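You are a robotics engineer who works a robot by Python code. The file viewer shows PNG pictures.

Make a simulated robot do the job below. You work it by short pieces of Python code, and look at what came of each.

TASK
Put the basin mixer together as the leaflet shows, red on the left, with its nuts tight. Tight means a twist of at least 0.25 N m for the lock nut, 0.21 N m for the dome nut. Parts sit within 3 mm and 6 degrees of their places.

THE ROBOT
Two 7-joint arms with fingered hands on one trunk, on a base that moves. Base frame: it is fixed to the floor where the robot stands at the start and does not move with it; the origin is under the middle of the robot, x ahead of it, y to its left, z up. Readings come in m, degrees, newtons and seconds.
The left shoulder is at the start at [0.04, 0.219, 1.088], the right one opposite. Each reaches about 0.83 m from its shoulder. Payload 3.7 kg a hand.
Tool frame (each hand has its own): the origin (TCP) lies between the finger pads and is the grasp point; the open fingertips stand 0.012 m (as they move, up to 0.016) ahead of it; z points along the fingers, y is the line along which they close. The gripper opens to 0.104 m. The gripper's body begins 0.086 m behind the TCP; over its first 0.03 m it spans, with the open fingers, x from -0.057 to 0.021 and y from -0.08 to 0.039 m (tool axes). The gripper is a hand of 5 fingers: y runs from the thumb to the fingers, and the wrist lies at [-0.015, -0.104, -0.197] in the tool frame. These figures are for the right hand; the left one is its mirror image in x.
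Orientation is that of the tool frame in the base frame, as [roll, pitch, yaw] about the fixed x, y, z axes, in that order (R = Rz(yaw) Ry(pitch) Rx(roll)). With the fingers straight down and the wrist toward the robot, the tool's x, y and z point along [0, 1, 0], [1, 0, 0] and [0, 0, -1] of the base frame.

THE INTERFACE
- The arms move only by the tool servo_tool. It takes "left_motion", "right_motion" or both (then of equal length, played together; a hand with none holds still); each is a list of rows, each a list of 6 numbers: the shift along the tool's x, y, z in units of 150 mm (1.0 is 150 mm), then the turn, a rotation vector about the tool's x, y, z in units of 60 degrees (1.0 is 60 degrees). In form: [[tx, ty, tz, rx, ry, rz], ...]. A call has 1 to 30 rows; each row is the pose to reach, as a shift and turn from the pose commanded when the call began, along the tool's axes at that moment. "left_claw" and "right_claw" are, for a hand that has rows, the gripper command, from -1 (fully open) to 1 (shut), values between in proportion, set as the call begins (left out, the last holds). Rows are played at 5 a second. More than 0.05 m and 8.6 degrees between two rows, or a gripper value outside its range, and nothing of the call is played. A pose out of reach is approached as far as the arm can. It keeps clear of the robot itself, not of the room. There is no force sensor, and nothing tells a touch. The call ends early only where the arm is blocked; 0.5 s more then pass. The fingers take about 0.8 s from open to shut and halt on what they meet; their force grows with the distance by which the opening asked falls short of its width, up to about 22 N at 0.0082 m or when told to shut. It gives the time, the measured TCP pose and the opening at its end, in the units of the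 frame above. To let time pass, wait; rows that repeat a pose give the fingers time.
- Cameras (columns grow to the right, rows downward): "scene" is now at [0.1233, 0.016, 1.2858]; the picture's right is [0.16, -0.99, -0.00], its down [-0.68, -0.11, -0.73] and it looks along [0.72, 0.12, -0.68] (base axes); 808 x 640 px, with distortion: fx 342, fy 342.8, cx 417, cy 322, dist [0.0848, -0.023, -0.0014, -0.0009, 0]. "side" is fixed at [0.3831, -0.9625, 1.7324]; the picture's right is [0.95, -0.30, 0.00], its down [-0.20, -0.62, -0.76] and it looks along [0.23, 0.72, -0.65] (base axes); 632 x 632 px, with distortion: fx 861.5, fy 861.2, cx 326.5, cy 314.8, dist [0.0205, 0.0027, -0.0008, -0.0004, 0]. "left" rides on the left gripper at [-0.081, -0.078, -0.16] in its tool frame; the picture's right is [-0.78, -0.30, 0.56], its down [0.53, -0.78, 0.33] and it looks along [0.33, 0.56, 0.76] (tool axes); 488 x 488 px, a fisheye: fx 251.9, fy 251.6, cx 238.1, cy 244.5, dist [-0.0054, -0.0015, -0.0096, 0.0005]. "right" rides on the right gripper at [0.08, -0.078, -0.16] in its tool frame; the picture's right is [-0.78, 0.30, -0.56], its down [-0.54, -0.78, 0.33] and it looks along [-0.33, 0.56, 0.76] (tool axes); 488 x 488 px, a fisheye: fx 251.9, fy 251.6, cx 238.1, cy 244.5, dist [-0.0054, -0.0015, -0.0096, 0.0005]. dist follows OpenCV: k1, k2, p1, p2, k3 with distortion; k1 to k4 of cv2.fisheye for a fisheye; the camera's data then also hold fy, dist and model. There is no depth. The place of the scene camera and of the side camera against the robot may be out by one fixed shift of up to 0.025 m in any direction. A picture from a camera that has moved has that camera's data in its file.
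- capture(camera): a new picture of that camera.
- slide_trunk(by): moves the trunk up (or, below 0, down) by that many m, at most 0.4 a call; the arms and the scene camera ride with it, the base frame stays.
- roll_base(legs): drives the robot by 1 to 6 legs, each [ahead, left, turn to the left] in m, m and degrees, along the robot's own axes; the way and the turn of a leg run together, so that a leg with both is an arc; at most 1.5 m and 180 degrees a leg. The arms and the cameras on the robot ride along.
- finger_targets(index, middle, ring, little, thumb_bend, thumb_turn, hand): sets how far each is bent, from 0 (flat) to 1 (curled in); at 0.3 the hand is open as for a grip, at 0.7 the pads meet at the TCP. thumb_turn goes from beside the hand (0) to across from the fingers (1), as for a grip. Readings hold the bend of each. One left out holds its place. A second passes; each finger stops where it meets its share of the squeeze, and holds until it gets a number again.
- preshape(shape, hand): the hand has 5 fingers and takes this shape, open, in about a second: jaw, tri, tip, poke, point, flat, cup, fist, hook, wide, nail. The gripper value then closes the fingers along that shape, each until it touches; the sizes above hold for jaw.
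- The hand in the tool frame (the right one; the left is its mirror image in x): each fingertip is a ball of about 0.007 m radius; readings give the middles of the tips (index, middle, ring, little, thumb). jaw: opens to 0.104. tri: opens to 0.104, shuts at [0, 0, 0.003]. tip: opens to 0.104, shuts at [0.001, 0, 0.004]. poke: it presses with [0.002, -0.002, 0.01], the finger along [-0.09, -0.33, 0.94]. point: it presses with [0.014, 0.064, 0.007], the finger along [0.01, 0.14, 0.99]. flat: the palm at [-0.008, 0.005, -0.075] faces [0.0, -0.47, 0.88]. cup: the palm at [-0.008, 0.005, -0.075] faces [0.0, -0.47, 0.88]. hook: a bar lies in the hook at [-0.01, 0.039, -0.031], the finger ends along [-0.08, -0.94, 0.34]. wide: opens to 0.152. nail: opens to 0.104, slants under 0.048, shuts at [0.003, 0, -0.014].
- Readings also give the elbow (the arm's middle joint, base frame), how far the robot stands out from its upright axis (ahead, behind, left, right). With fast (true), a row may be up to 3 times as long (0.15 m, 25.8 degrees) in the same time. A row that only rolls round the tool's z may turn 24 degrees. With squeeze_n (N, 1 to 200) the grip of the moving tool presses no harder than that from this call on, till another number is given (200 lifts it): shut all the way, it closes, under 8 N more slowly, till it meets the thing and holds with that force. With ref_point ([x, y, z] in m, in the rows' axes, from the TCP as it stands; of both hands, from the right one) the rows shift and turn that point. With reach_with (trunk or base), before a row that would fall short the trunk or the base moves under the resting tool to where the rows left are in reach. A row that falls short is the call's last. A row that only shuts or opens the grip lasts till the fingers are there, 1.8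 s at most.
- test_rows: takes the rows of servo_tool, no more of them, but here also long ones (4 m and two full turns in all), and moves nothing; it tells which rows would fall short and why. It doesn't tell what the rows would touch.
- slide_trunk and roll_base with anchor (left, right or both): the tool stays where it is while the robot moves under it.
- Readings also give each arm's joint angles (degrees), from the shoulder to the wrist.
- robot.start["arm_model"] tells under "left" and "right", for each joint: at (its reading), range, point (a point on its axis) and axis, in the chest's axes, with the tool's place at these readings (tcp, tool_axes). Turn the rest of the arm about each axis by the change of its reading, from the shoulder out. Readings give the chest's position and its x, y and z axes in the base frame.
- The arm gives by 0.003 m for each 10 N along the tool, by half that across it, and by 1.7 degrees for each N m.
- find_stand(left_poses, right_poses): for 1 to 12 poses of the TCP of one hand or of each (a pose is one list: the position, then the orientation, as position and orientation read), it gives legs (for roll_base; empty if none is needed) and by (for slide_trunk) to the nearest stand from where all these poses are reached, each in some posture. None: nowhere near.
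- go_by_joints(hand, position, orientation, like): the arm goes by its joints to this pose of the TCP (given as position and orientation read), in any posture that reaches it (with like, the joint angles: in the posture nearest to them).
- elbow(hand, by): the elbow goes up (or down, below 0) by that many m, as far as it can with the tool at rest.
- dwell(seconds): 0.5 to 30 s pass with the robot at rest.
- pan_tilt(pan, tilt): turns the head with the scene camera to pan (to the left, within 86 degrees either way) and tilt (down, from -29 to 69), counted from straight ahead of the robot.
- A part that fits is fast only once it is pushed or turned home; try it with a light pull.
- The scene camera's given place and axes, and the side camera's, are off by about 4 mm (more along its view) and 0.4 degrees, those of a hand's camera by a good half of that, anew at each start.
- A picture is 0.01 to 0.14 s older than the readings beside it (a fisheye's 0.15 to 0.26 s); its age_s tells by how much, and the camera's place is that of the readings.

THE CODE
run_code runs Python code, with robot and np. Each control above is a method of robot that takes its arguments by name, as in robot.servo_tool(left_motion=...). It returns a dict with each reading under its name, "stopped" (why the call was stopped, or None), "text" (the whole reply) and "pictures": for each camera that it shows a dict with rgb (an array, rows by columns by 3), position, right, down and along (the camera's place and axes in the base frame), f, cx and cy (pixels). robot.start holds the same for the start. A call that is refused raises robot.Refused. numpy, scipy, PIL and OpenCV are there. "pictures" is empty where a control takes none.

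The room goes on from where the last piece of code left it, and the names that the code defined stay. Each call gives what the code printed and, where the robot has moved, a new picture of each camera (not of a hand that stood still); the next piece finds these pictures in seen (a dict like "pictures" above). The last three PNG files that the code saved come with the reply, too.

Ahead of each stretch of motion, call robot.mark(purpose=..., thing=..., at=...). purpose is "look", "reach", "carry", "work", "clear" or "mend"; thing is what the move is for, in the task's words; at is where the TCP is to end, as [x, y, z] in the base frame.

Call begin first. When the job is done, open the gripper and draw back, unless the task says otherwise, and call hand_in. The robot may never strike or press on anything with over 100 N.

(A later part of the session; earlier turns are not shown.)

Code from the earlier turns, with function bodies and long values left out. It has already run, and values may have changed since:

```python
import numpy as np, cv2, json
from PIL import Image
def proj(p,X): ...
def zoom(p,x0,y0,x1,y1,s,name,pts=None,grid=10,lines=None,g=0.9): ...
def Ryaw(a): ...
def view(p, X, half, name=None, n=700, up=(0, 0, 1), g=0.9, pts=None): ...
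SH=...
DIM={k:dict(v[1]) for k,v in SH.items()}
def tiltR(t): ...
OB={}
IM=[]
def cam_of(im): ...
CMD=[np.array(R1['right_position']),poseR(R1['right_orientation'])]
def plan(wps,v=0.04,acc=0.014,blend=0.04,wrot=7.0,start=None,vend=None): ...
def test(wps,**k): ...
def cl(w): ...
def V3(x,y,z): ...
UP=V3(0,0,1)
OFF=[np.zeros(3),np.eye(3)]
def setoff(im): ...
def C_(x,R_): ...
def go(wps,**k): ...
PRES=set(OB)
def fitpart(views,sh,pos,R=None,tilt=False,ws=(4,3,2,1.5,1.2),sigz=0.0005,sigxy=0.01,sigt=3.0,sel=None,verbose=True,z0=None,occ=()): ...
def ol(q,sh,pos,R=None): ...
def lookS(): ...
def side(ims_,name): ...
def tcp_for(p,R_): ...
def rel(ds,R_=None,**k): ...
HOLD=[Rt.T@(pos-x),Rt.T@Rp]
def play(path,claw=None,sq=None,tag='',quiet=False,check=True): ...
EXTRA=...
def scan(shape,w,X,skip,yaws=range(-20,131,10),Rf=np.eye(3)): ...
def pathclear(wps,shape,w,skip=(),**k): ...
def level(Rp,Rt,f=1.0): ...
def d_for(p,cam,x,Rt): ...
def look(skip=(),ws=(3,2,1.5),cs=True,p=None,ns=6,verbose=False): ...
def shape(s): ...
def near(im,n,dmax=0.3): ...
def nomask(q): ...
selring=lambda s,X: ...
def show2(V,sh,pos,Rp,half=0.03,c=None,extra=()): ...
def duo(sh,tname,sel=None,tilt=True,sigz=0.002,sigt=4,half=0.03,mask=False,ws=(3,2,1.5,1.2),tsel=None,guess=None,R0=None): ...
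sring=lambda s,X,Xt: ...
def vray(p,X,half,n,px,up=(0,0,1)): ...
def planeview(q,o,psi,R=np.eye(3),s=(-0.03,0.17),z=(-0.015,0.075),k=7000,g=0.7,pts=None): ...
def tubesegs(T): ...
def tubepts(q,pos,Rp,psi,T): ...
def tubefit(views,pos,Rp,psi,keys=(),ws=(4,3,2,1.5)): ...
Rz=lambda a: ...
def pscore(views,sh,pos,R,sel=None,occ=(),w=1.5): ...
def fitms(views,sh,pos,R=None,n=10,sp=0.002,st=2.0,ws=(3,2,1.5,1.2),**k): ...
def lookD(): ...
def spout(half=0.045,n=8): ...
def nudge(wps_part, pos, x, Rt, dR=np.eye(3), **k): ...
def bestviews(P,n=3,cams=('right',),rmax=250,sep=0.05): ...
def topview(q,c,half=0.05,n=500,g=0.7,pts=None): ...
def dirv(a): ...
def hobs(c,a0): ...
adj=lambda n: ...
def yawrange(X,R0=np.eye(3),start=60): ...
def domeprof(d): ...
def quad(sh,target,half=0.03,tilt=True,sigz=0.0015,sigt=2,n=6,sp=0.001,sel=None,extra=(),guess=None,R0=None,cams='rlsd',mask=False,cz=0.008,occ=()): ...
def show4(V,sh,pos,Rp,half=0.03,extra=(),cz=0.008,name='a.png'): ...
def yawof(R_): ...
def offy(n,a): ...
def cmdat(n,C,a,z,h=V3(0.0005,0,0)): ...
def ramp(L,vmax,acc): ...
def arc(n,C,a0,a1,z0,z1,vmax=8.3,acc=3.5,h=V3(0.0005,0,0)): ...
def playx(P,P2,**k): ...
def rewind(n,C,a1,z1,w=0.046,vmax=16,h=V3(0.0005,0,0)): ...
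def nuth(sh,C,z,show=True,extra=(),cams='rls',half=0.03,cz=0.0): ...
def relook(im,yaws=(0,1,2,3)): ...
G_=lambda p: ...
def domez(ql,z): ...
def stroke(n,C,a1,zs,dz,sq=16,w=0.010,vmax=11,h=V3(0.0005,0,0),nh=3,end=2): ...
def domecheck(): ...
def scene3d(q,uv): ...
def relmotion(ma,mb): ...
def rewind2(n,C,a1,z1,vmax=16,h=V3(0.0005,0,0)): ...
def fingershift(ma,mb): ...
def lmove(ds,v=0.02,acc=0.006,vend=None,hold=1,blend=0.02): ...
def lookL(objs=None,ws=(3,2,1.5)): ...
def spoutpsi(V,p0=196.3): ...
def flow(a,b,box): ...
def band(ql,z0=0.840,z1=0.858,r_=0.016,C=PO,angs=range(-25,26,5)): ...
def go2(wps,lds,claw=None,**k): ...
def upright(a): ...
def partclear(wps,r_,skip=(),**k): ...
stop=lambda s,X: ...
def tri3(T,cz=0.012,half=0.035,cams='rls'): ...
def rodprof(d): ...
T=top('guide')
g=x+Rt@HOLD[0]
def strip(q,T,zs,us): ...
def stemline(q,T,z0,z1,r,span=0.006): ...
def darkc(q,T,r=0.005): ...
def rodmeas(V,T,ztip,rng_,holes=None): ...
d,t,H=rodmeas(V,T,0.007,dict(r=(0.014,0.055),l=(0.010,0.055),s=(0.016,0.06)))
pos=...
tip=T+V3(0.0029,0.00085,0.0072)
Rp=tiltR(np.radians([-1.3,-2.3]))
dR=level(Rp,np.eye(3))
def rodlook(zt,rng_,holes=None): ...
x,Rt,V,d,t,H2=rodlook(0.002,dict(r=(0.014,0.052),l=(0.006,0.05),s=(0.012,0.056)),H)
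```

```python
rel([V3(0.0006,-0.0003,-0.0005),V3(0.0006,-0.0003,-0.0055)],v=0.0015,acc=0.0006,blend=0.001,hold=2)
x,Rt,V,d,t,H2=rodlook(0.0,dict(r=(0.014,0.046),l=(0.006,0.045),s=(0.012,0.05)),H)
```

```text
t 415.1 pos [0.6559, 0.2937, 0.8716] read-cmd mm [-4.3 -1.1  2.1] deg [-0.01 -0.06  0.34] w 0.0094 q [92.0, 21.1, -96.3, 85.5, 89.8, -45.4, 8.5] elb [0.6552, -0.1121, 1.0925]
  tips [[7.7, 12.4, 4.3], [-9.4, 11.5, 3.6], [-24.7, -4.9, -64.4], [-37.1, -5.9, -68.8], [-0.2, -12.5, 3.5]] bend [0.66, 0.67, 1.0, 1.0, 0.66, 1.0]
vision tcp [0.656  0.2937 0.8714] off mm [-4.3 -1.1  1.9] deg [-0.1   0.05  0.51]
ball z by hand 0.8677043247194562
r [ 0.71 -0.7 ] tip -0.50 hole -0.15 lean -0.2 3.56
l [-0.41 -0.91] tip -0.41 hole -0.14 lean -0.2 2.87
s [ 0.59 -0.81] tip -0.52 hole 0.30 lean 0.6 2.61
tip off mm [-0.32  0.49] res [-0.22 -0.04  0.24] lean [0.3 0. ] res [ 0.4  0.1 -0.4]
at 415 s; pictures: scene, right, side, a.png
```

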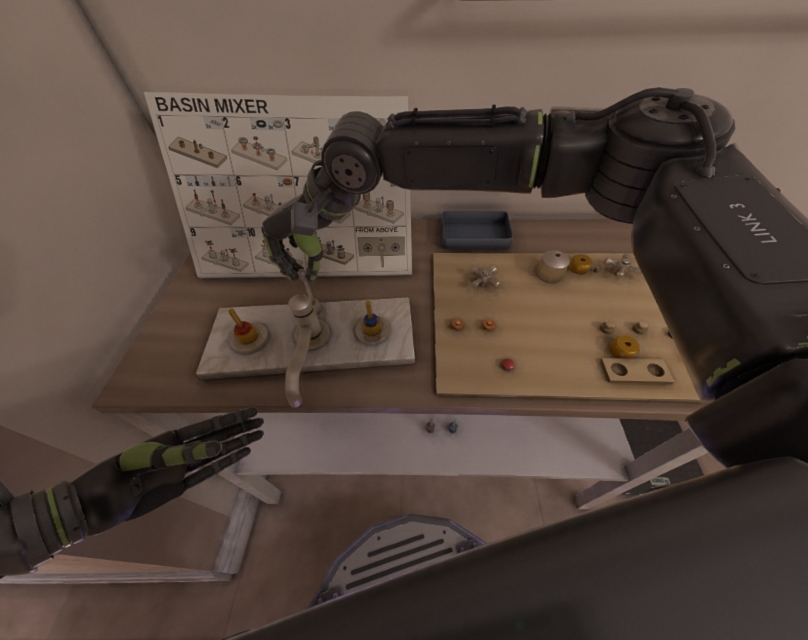

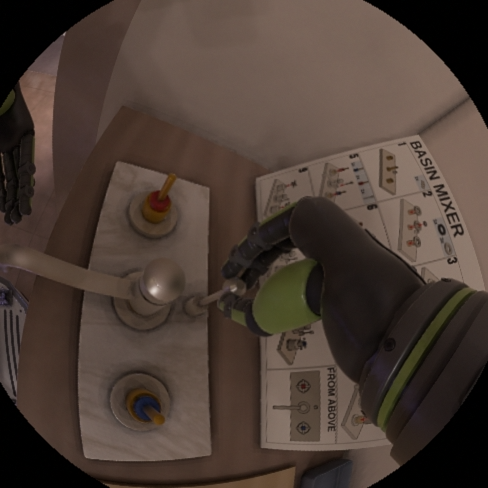

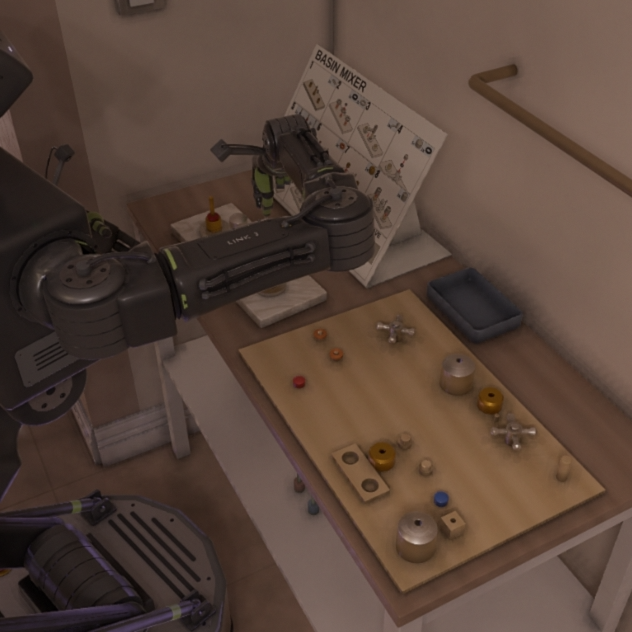

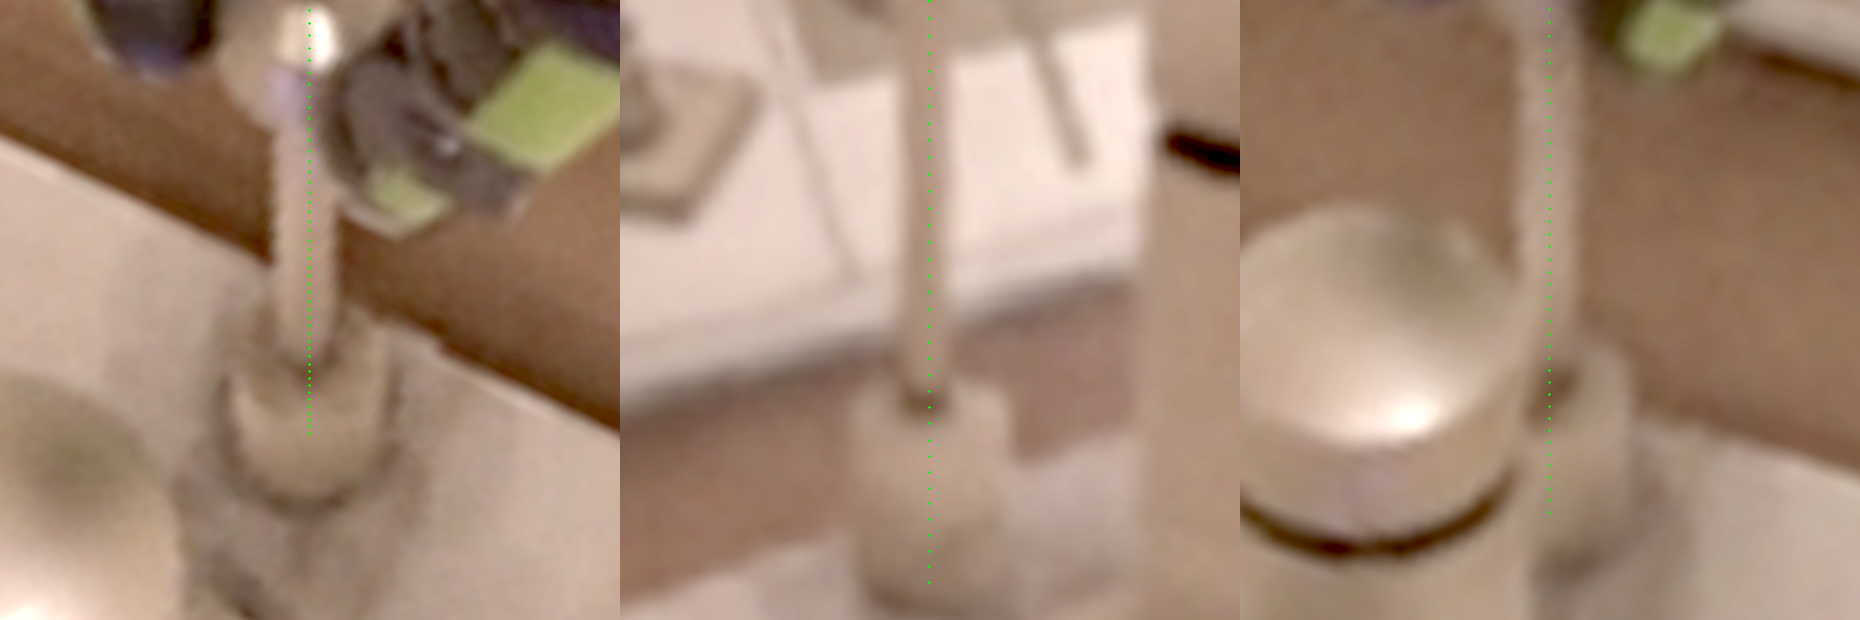

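```python
rel([V3(0.0003,-0.0001,-0.018)],v=0.004,acc=0.0015,hold=2)
x,Rt,V,d,t,H2=rodlook(0.0,dict(r=(0.012,0.028),l=(0.006,0.032),s=(0.012,0.032)),H)
g=x+Rt@V3(-0.0013,0.0016,0.0037); DIM['rod']['L']=45
pos,Rp=fitms([nomask(V[k]) for k in 'rls'],'rod',g,tilt=True,sigz=0.002,sigxy=0.002,sigt=2,n=6,sp=0.0007,st=1)
print('in tool',Rt.T@(pos-x)*1e3)
```

```text
t 417.0 pos [0.6567, 0.2936, 0.8559] read-cmd mm [-3.8 -1.1  4.4] deg [-0.01 -0.06  0.34] w 0.01 q [90.2, 20.8, -96.9, 85.1, 88.2, -44.0, 8.6] elb [0.6608, -0.1151, 1.0812]
  tips [[8.8, 11.4, 3.7], [-9.2, 12.4, 4.3], [-24.7, -4.9, -64.4], [-37.1, -5.9, -68.8], [-0.8, -12.6, 3.4]] bend [0.67, 0.67, 1.0, 1.0, 0.66, 1.0]
vision tcp [0.6563 0.2943 0.8537] off mm [-4.2 -0.3  2.2] deg [-0.04 -0.01  0.42]
ball z by hand 0.8500292407604314
r [ 0.71 -0.71] tip 0.26 hole -0.15 lean -1.6 3.51
l [-0.41 -0.91] tip -0.17 hole -0.14 lean -2.8 2.9
s [ 0.59 -0.81] tip 0.08 hole 0.30 lean -1.0 2.53
tip off mm [0.18 0.01] res [-0.29 -0.05  0.31] lean [0.9 2.6] res [ 0.5  0.1 -0.5]
  score 115 [0.659  0.2967 0.8493] [1.4 1.3]
  score 114 [0.6589 0.2965 0.8494] [1.1 0.9]
  score 114 [0.659  0.2965 0.8493] [1.2 1. ]
in tool [-2.7279  2.4273  4.4   ]
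at 417 s; pictures: scene, right, side, a.png
```

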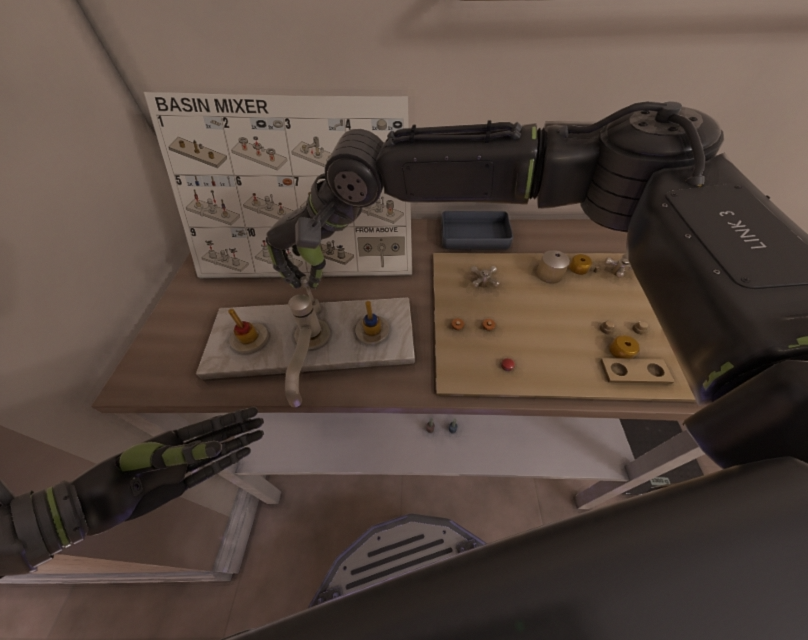

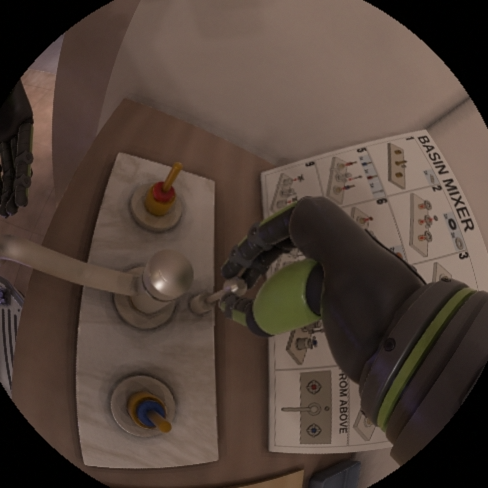

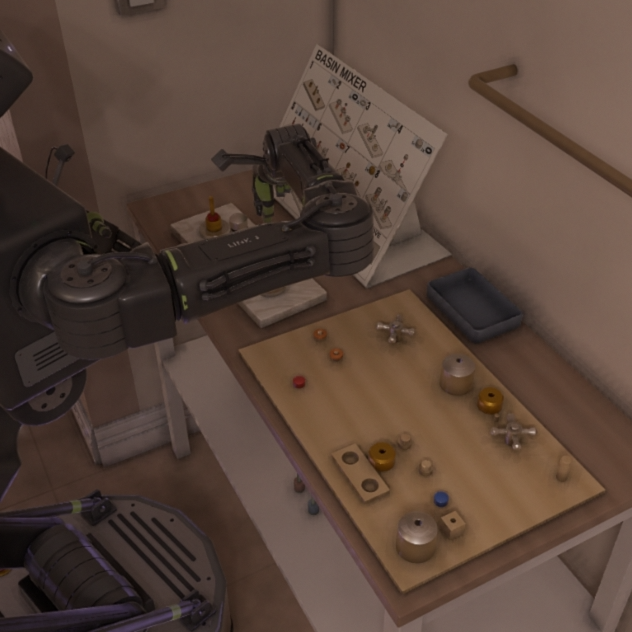

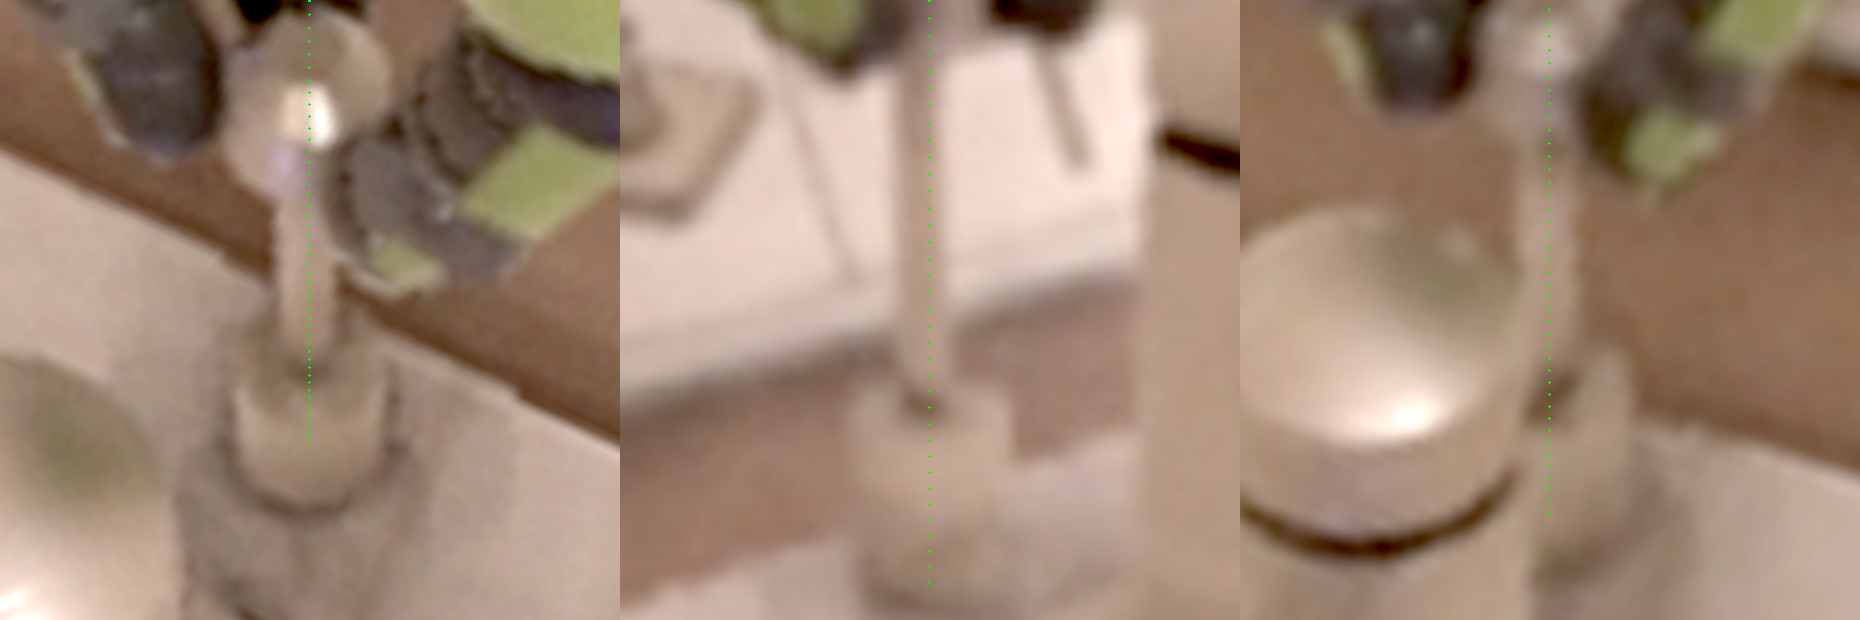

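```python
RODP=V3(0.6585,0.296,0.8495); EXTRA['rodP']=[(RODP[:2],0.009,0.8585)]
out=[]
for n in('w1','w2'):
    P=OB[n]['pos']; ids=bestviews(P,n=40,sep=0.03)
    L=[]
    for i in ids:
        q=cam_of(IM[i]); a=P-q['position']; L.append((i,round(np.linalg.norm(a),3),round(np.degrees(np.arcsin(-a[2]/np.linalg.norm(a)))),round(np.degrees(np.arctan2(a[1],a[0])))))
    print(n,L)
```

```text
w1 [(164, np.float64(0.175), 49, 50), (286, np.float64(0.22), 69, 17), (122, np.float64(0.229), 38, 77), (161, np.float64(0.231), 61, 51), (178, np.float64(0.251), 47, 76), (76, np.float64(0.251), 44, -32), (74, np.float64(0.273), 49, -33), (81, np.float64(0.288), 34, 47), (303, np.float64(0.305), 47, -36), (157, np.float64(0.346), 43, -54), (129, np.float64(0.362), 35, -51), (125, np.float64(0.378), 40, -49), (149, np.float64(0.383), 48, -54), (100, np.float64(0.39), 24, 91), (252, np.float64(0.398), 38, -53), (142, np.float64(0.419), 46, -50), (260, np.float64(0.434), 28, 91), (7, np.float64(0.434), 89, 169), (308, np.float64(0.465), 29, 82), (310, np.float64(0.484), 33, 82), (3, np.float64(0.55), 52, 44)]
w2 [(164, np.float64(0.16), 55, 22), (123, np.float64(0.193), 47, 68), (161, np.float64(0.22), 66, 22), (178, np.float64(0.22), 56, 65), (286, np.float64(0.225), 66, -19), (81, np.float64(0.265), 37, 35), (83, np.float64(0.275), 40, 16), (68, np.float64(0.322), 28, -23), (303, np.float64(0.336), 41, -45), (100, np.float64(0.341), 28, 89), (260, np.float64(0.387), 32, 90), (308, np.float64(0.421), 32, 79), (7, np.float64(0.437), 83, -83), (249, np.float64(0.437), 34, -56), (310, np.float64(0.441), 36, 79), (142, np.float64(0.455), 42, -55), (3, np.float64(0.534), 54, 35)]
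at 417 s; pictures: none, as the robot has not moved
```

```python
o=Image.new('RGB',(1800,900))
for j,(n,ids) in enumerate((('w1',(164,122,286,100)),('w2',(164,123,286,100)))):
    P=OB[n]['pos']; pts=np.array([V3(P[0],P[1],z) for z in (0.7669,0.7719,0.7769,0.7819,0.7869)])
    for i,k in enumerate(ids): o.paste(view(cam_of(IM[k]),P,0.022,None,450,g=0.7,pts=pts),(450*i,450*j))
o.save('a.png')
side([view(V['l'],OB[n]['pos'],0.03,None,600,g=0.7) for n in('w1','w2')],'b.png')
```

```text
at 417 s; pictures: a.png, b.png
```

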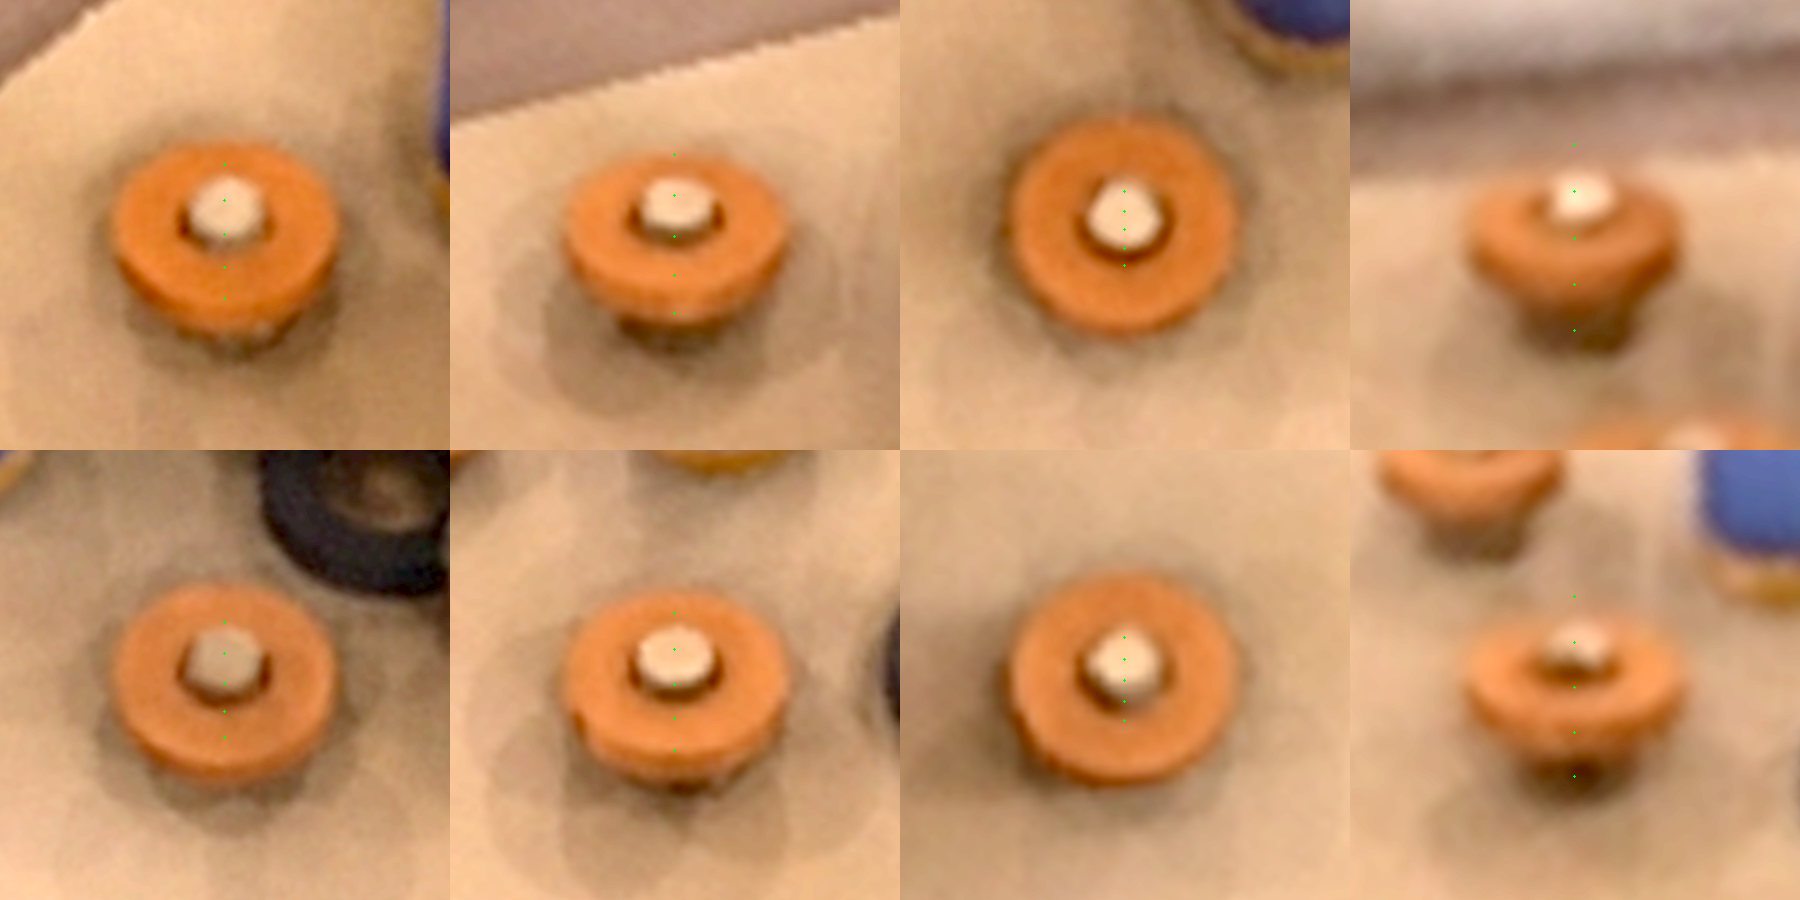

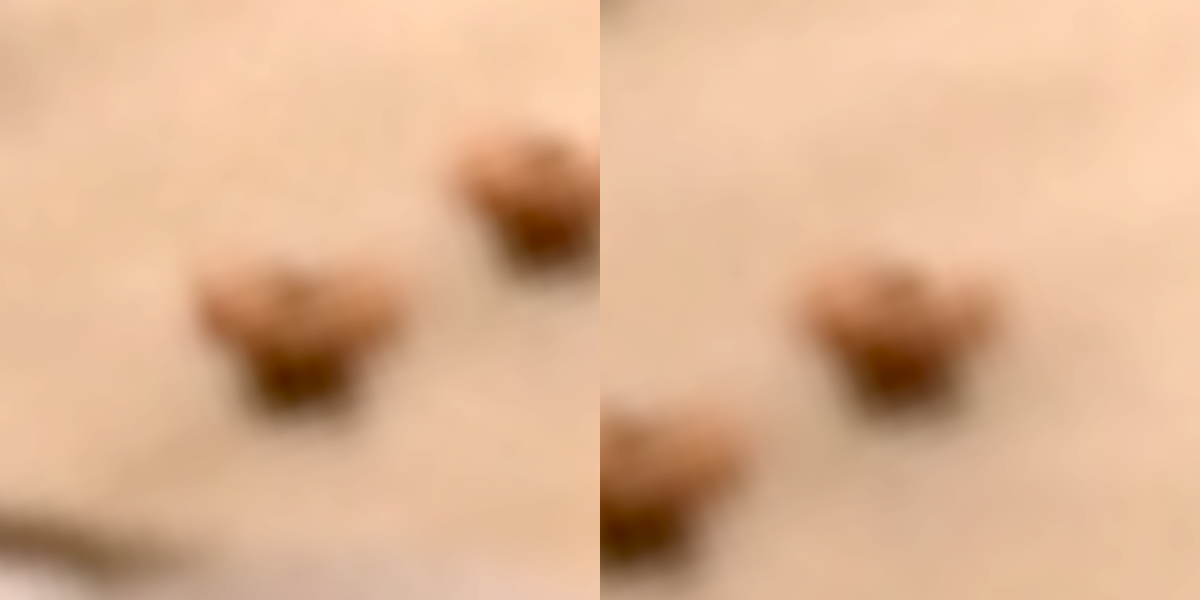

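```python
SH['washer']=(lambda d:[(d['ri'],0,0),(d['rb'],0,1),(d['r'],d['h'],1),(d['ri'],d['h'],1)],dict(r=11,rb=11,ri=4.4,h=4))
VW={'w1':[nomask(cam_of(IM[k])) for k in(164,122,286,161,178,76)],'w2':[nomask(cam_of(IM[k])) for k in(164,123,286,161,178,81)]}
res=[]
for r_ in(10.6,11.0):
  for rb in(9.5,10.2,10.8):
    for h in(3,4,5):
        DIM['washer']=dict(r=r_,rb=min(rb,r_),ri=4.4,h=h); s=0; ps=[]
        for n in VW:
            p,Rp=fitpart(VW[n],'washer',OB[n]['pos']*V3(1,1,0)+UP*(0.7788-h*1e-3),sigz=0.002,sigxy=0.002,ws=(2,1.5,1.2),verbose=False); s+=pscore(VW[n],'washer',p,Rp); ps.append(p)
        res.append((s,r_,rb,h,ps))
res.sort(key=lambda t:-t[0])
for r_ in res[:6]: print(r_)
```

```text
(np.float64(877.3583764893656), 10.6, 10.8, 4, [array([0.681 , 0.0381, 0.775 ]), array([ 0.6915, -0.016 ,  0.775 ])])
(np.float64(860.3830053292521), 10.6, 10.2, 4, [array([0.681 , 0.0381, 0.7749]), array([ 0.6914, -0.0161,  0.775 ])])
(np.float64(858.5244664935979), 10.6, 10.8, 3, [array([0.681 , 0.0381, 0.7758]), array([ 0.6915, -0.0161,  0.7759])])
(np.float64(845.9336955791675), 11.0, 10.8, 3, [array([0.6811, 0.0381, 0.7757]), array([ 0.6916, -0.0159,  0.7756])])
(np.float64(838.5560990873453), 10.6, 9.5, 5, [array([0.6809, 0.038 , 0.774 ]), array([ 0.6914, -0.0161,  0.7739])])
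(np.float64(836.9283033674727), 10.6, 10.2, 5, [array([0.681 , 0.0381, 0.7741]), array([ 0.6914, -0.016 ,  0.7741])])
at 417 s; pictures: none, as the robot has not moved
```

```python
DIM['washer']=dict(r=10.6,rb=10.6,ri=4.4,h=4.0)
OB['w1']['pos']=V3(0.681,0.0381,0.775); OB['w2']['pos']=V3(0.6915,-0.016,0.775)
print('w1'); scan('tri',0.036,V3(0.681,0.0381,0.7815),('w1',),yaws=range(40,121,20))
print('w2'); scan('tri',0.036,V3(0.6915,-0.016,0.7815),('w2',),yaws=range(40,121,20))
print('vL'); scan('tri',0.03,V3(0.5752,0.377,0.825),('cL','vL'),yaws=range(20,181,20))
print('vR'); scan('tri',0.03,V3(0.6333,0.1813,0.825),('cBp','vR'),yaws=range(20,181,20))
```

```text
w1
40 (29.5, 'w2') ok [ 35.  54. -48. 126.  36. -75.  46.]
60 (19.0, 'w2') ok [ 37.  58. -48. 121.  53. -63.  21.]
80 (10.0, 'w2') ok [ 41.  59. -51. 114.  72. -58.  -8.]
100 (6.0, 'w2') ok [ 46.  56. -52. 106.  89. -64. -36.]
120 (9.3, 'w2') ok [ 50.  51. -54.  97.  98. -75. -59.]
w2
40 (21.1, 'w1') ok [ 30.  65. -44. 127.  42. -66.  43.]
60 (10.1, 'w1') ok [ 32.  69. -45. 122.  60. -54.  15.]
80 (3.0, 'w1') ok [ 37.  68. -48. 114.  81. -53. -17.]
100 (4.7, 'w1') ok [ 41.  64. -49. 106.  96. -63. -45.]
120 (2.7, 'w1') ok [ 46.  59. -51.  97. 103. -76. -66.]
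vL
20 (27.1, 'fL') ok [  58.  -17.  -63.   73.   10. -101.   71.]
40 (27.1, 'fL') ok [ 59. -10. -64.  79.  19. -91.  56.]
60 (27.1, 'fL') ok [ 60.  -5. -64.  81.  31. -80.  38.]
80 (27.1, 'fL') ok [ 62.  -2. -64.  79.  46. -72.  15.]
100 (27.1, 'fL') ok [ 65.  -1. -64.  71.  64. -68. -11.]
120 (27.1, 'fL') ok [ 69.  -5. -64.  59.  80. -71. -39.]
140 (27.1, 'fL') ok [ 74. -12. -64.  40.  91. -80. -68.]
160 (27.1, 'fL') OUT [  82.  -21.  -69.    8.  101.  -91. -100.]
180 (27.1, 'fL') OUT [  80.  -20.  -69.   21.   98.  -99. -108.]
vR
20 (27.1, 'fR') ok [  49.   18.  -58.  115.   19. -110.   68.]
40 (27.1, 'fR') ok [ 50.  25. -57. 117.  29. -96.  53.]
60 (27.1, 'fR') ok [ 51.  30. -56. 116.  42. -82.  34.]
80 (27.1, 'fR') ok [ 54.  33. -56. 111.  58. -74.  11.]
100 (27.1, 'fR') ok [ 57.  33. -58. 103.  75. -71. -15.]
120 (27.1, 'fR') ok [ 61.  30. -59.  93.  88. -76. -40.]
140 (27.1, 'fR') ok [ 64.  25. -61.  83.  97. -86. -61.]
160 (27.1, 'fR') ok [ 68.  19. -63.  73. 101. -96. -81.]
180 (27.1, 'fR') ok [  71.   13.  -66.   64.  102. -107.  -99.]
at 417 s; pictures: none, as the robot has not moved
```

```python
def release(w,n=3,up=0.0,sq=None):
    P=[(CMD[0]+UP*up*min(1,(i+1)/2),CMD[1]) for i in range(n)]
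    return play(P,claw=cl(w),sq=sq,quiet=True,check=False)
def see(sh,P,half=70,tilt=False,sigz=0.0003,nm=False,skip=(),n=4,sel=None):
    m=look(skip=skip); x,Rt=setoff(m); q=cam_of(m)
    pos,Rp=fitms([nomask(q) if nm else q],sh,P,tilt=tilt,sigz=sigz,sigxy=0.002,n=n,sp=0.001,ws=(2.5,2,1.5,1.2),sel=sel); h=Rt.T@(pos-x); print('in tool',(h*1e3).round(1))
    u,v=proj(q,pos); zoom(q,u-half,v-half,u+half,v+half,350/half,'a.png',lines=[ol(q,sh,pos,Rp)],grid=0,g=0.7)
    return pos,x,Rt,h,m
robot.mark(purpose='clear',thing='pop-up rod',at=(x+UP*0.04).tolist())
W1=OB['w1']['pos']; Rg=Ryaw(55)
OFF[0]=V3(-0.003,-0.0006,0.0014); OFF[1]=Rz(0.6) if Rz(0.6)[1,0]<0.02 else Rz(np.radians(0.6))
print(OFF[1])
wps=[(x+V3(0.0,0,0.05),Ryaw(85)),(V3(0.695,0.16,0.895),Ryaw(68)),(W1+V3(0,0.005,0.06),Rg),(W1+UP*0.022,Rg)]
pathclear(wps,'tri',0.036,skip=('rodP',))
test([C_(*w) for w in wps])
release(0.037)
robot.mark(purpose='reach',thing='first washer',at=(W1+UP*0.0065).tolist())
go(wps,hold=2)
pos,x,Rt,h,m0=see('washer',W1)
```

```text
[[ 0.9999 -0.0105  0.    ]
 [ 0.0105  0.9999  0.    ]
 [ 0.      0.      1.    ]]
path clearance (9.6, 'w1') at [0.684  0.0387 0.7956] 43 44
12 rows: every row is in reach
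right fingertips at the last pose, as now bent (base frame): [[0.681, 0.052, 0.794], [0.696, 0.043, 0.794], [0.699, 0.02, 0.862], [0.708, 0.012, 0.867], [0.675, 0.028, 0.795]]
t 422.2 pos [0.683, 0.0384, 0.7985] read-cmd mm [-1.  -0.3  2.9] deg [0.2 0.1 0.3] w 0.0378 q [86.8, 63.5, -106.2, 123.7, 50.0, -46.5, 48.7] elb [0.6126, -0.3395, 1.0754]
  tips [[7.9, 26.0, 4.3], [-8.3, 26.8, 3.8], [-25.4, -7.2, -54.5], [-35.9, -8.0, -61.9], [0.0, -26.0, 3.2]] bend [0.56, 0.56, 0.95, 0.96, 0.56, 1.0]
vision tcp [0.683  0.0365 0.7969] off mm [-1.  -2.2  1.3] deg [0.23 0.02 0.55]
  score 81 [0.681  0.0382 0.7751] [-0. -0.]
  score 81 [0.681  0.0382 0.7751] [-0. -0.]
  score 81 [0.681  0.0383 0.7751] [-0. -0.]
in tool [ 2.6  0.2 21.9]
at 422 s; pictures: scene, right, side, a.png
```

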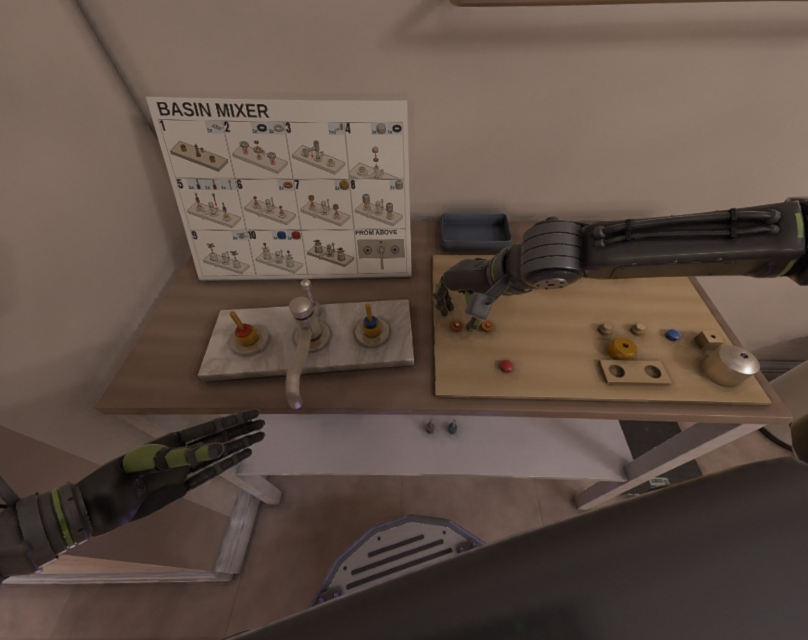

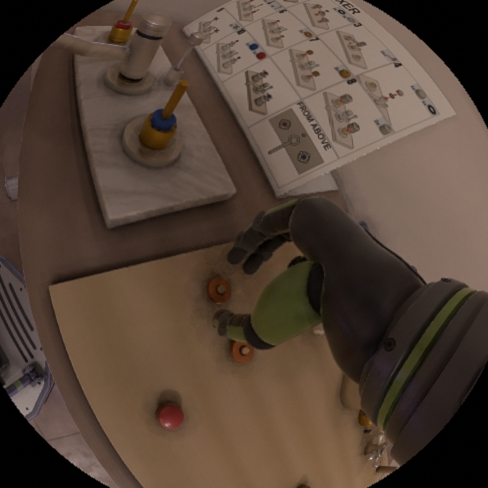

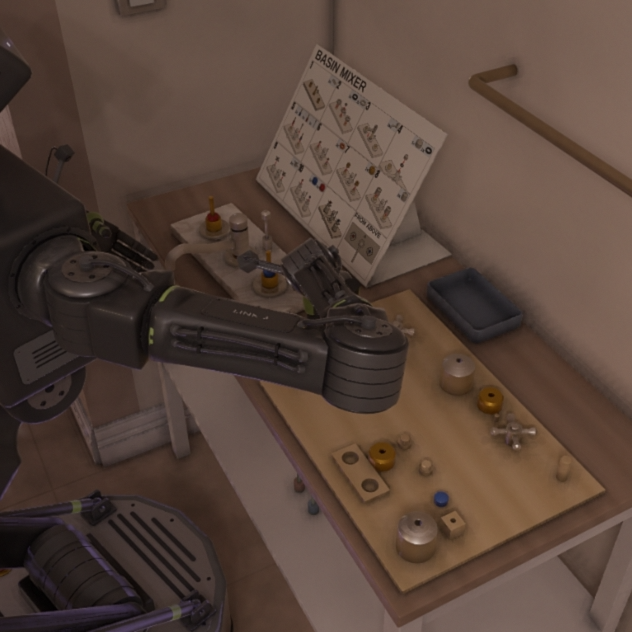

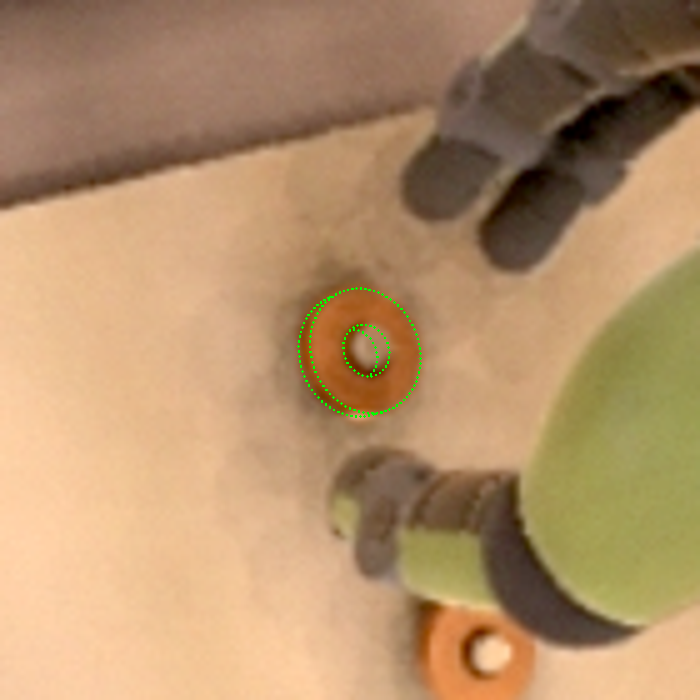

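```python
HW=V3(-0.0003,0.0007,0.0060)
d=Rt@(h-HW); d[1]-=0.001; print(d)
rel([d*V3(1,1,0.4),d],v=0.007,acc=0.003,blend=0.004,hold=2)
pos,x,Rt,h,m0=see('washer',W1)
```

```text
[-0.0027  0.0003 -0.0158]
t 423.7 pos [0.6786, 0.0387, 0.7832] read-cmd mm [-2.7 -0.3  3.4] deg [0.2 0.1 0.3] w 0.0378 q [84.0, 62.9, -106.4, 123.4, 46.2, -45.7, 50.8] elb [0.6083, -0.3356, 1.0641]
  tips [[7.9, 26.0, 4.3], [-8.3, 26.8, 3.8], [-25.4, -7.2, -54.5], [-35.9, -8.0, -61.9], [0.0, -26.0, 3.2]] bend [0.56, 0.56, 0.95, 0.96, 0.56, 1.0]
vision tcp [0.6793 0.0382 0.7814] off mm [-2.1 -0.8  1.7] deg [0.2  0.07 0.56]
  score 71 [0.681  0.0382 0.7751] [-0. -0.]
  score 71 [0.681  0.0382 0.7751] [-0. -0.]
  score 71 [0.681  0.0382 0.7751] [-0. -0.]
in tool [-1.4  1.   6.3]
at 424 s; pictures: scene, right, side, a.png
```

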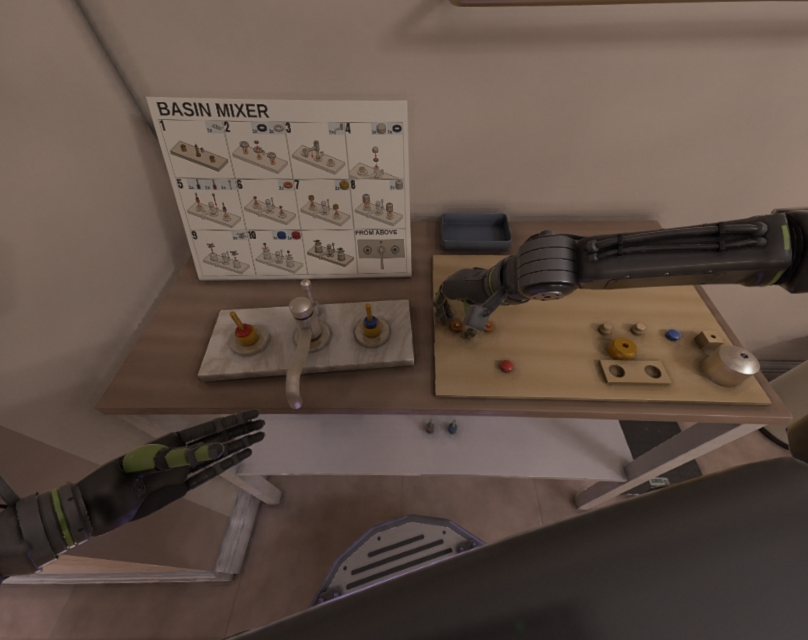

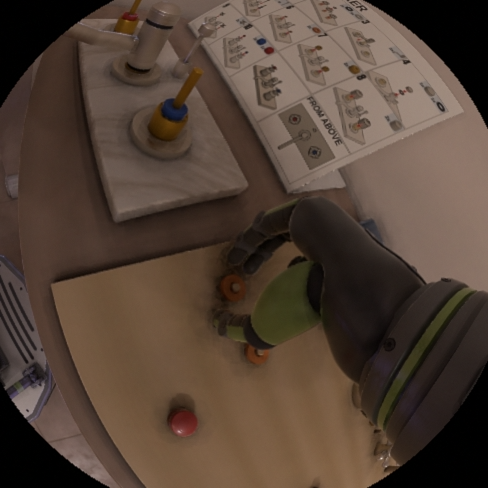

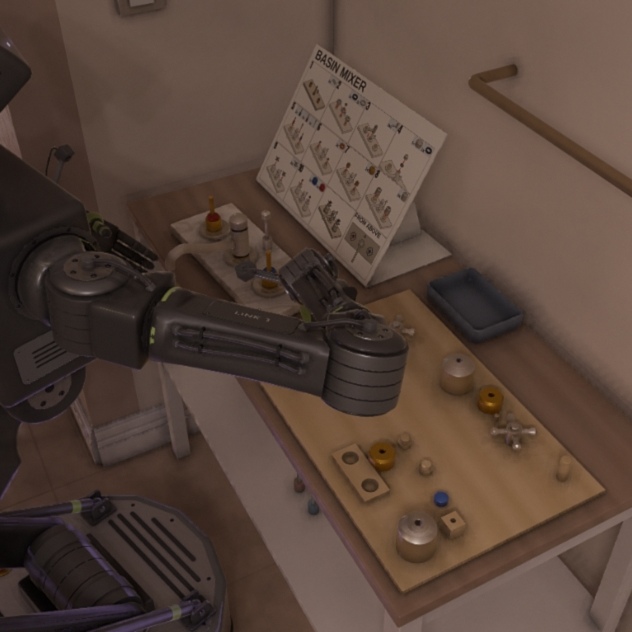

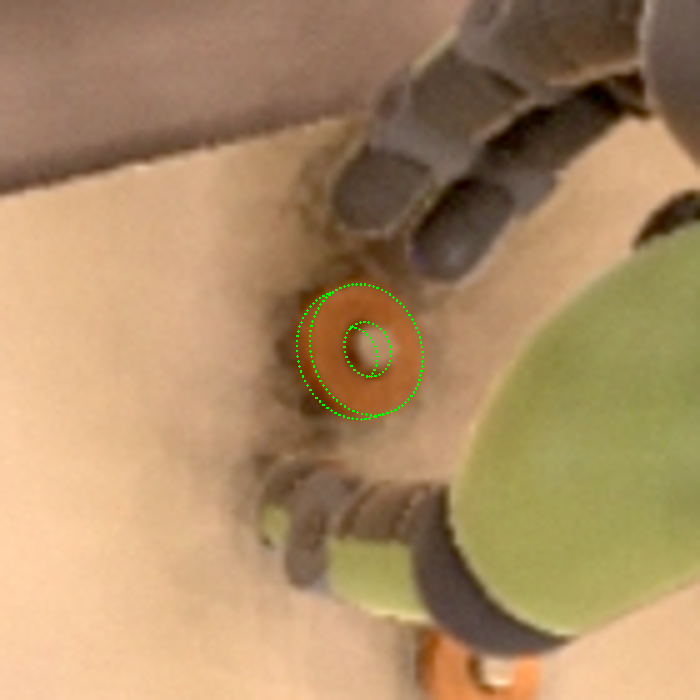

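```python
d=Rt@V3(-0.0006,0,0.0004)
play([(CMD[0]+d,CMD[1])]*3,claw=cl(0.008),sq=5)
pos,x,Rt,h,m0=see('washer',W1,tilt=True,sigz=0.0007,nm=True,half=50)
```

```text
t 425.2 pos [0.6785, 0.0389, 0.7827] read-cmd mm [-3.3  0.3  3.3] deg [0.2 0.1 0.3] w 0.0153 q [83.9, 62.8, -106.4, 123.4, 46.0, -45.6, 50.9] elb [0.6139, -0.3346, 1.0711]
  tips [[9.3, 15.6, 3.0], [-9.0, 14.3, 3.8], [-25.1, -6.1, -61.5], [-36.2, -7.1, -67.1], [-0.2, -14.9, 2.7]] bend [0.64, 0.65, 0.99, 1.0, 0.64, 1.0]
vision tcp [0.6791 0.0384 0.7808] off mm [-2.7 -0.2  1.5] deg [0.24 0.03 0.56]
  score 53 [0.6816 0.0391 0.775 ] [0.7 2.1]
  score 53 [0.6814 0.0392 0.7751] [1.5 0.7]
  score 53 [0.6815 0.0392 0.775 ] [1.3 0.5]
in tool [-1.6  1.9  5.8]
at 425 s; pictures: scene, right, side, a.png
```

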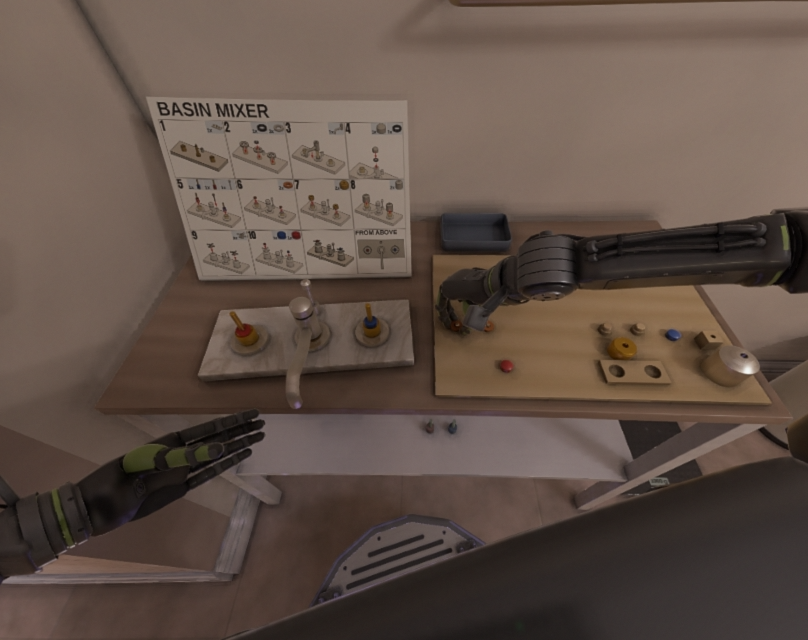

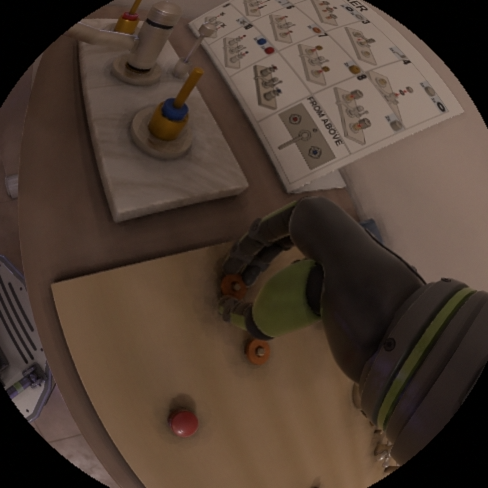

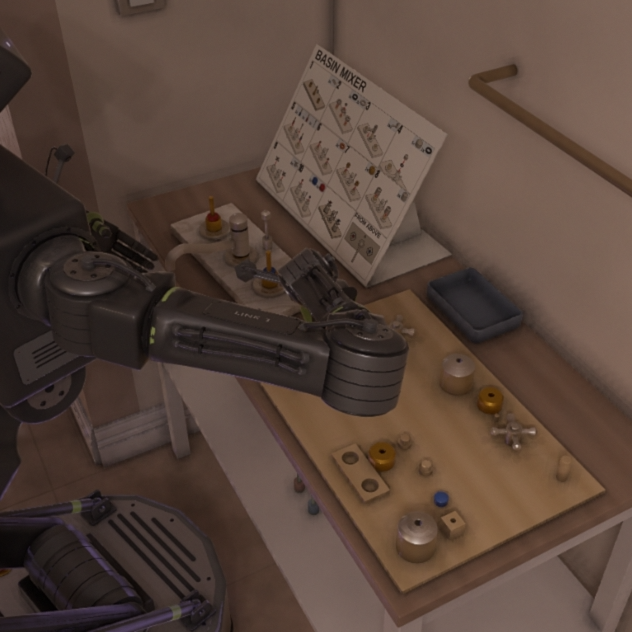

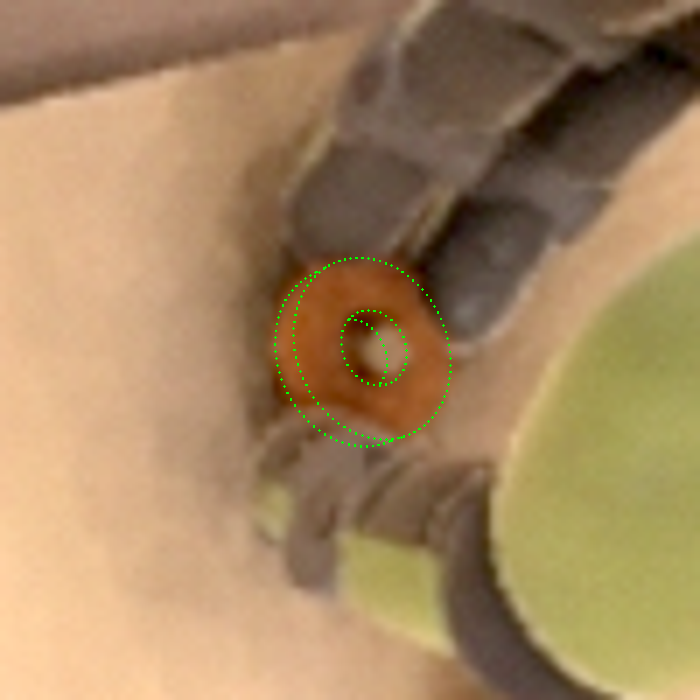

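```python
def chain(*segs):
    # segs: (wps,kw) planned one after the other
    P=[]; s=[CMD[0],CMD[1]]
    for wps,kw in segs:
        p=plan(wps,start=s,**kw); P+=p; s=list(p[-1])
    return P
HOLD[0]=h.copy(); HOLD[1]=Rt.T.copy()
PRES.discard('w1')
SL=OB['cL']['pos']+UP*0.0651; SR=OB['cBp']['pos']+UP*0.0651
robot.mark(purpose='carry',thing='first washer',at=(SL-UP*0.033).tolist())
p0=CMD[0].copy(); R0=CMD[1].copy()
OFF[0]=V3(-0.0046,0.0,0.0018)
Ru=upright(100); X1=tcp_for(SL+UP*0.005,Ru)
wps=[(x+V3(0,0,0.06),Ryaw(57)),(V3(0.655,0.15,0.905),Ryaw(72)),(X1+V3(0.01,-0.035,0.04),Ru),(X1,Ru)]
pathclear(wps,'tri',0.016); partclear(wps,0.011)
P=chain(([(p0+UP*0.008,R0)],dict(v=0.004,acc=0.002,vend=0.02)),([C_(*w) for w in wps],dict(v=0.035,acc=0.008,vend=0.005)))
play(P+P[-1:]*2)
def wlook(S,half=0.03,cams='rls'):
    m=look(); x,Rt=setoff(m); V=dict(r=cam_of(m),l=cam_of(lookL()),s=cam_of(lookS()))
    g=x+Rt@HOLD[0]; print('by hand',((g-S)*1e3).round(2))
    pts=np.array([S+UP*z for z in np.arange(-0.05,0.001,0.002)])
    side([view(V[k],S-UP*0.004,half,None,620,g=0.6,pts=pts) for k in cams],'b.png'); return x,Rt,V,g
x,Rt,V,g=wlook(SL)
```

```text
path clearance (6.1, 'cL') at [0.5778 0.3745 0.8633] 55 56
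part clearance (5.0, 'cL')
t 430.6 pos [0.5736, 0.373, 0.8673] read-cmd mm [-4.2 -1.5  4. ] deg [-0.01 -0.17  0.36] w 0.0153 q [89.8, 3.6, -94.5, 74.7, 92.2, -48.5, -2.1] elb [0.6281, -0.0212, 1.0859]
  tips [[8.4, 13.8, 4.3], [-9.6, 12.6, 2.9], [-25.6, -4.5, -62.1], [-36.2, -6.8, -68.9], [-0.2, -14.9, 2.7]] bend [0.65, 0.65, 1.0, 1.0, 0.64, 1.0]
vision tcp [0.5738 0.374  0.8643] off mm [-4.  -0.5  1. ] deg [-0.08 -0.32  0.5 ]
by hand [ 0.64 -0.56  4.18]
at 431 s; pictures: scene, right, side, b.png
```

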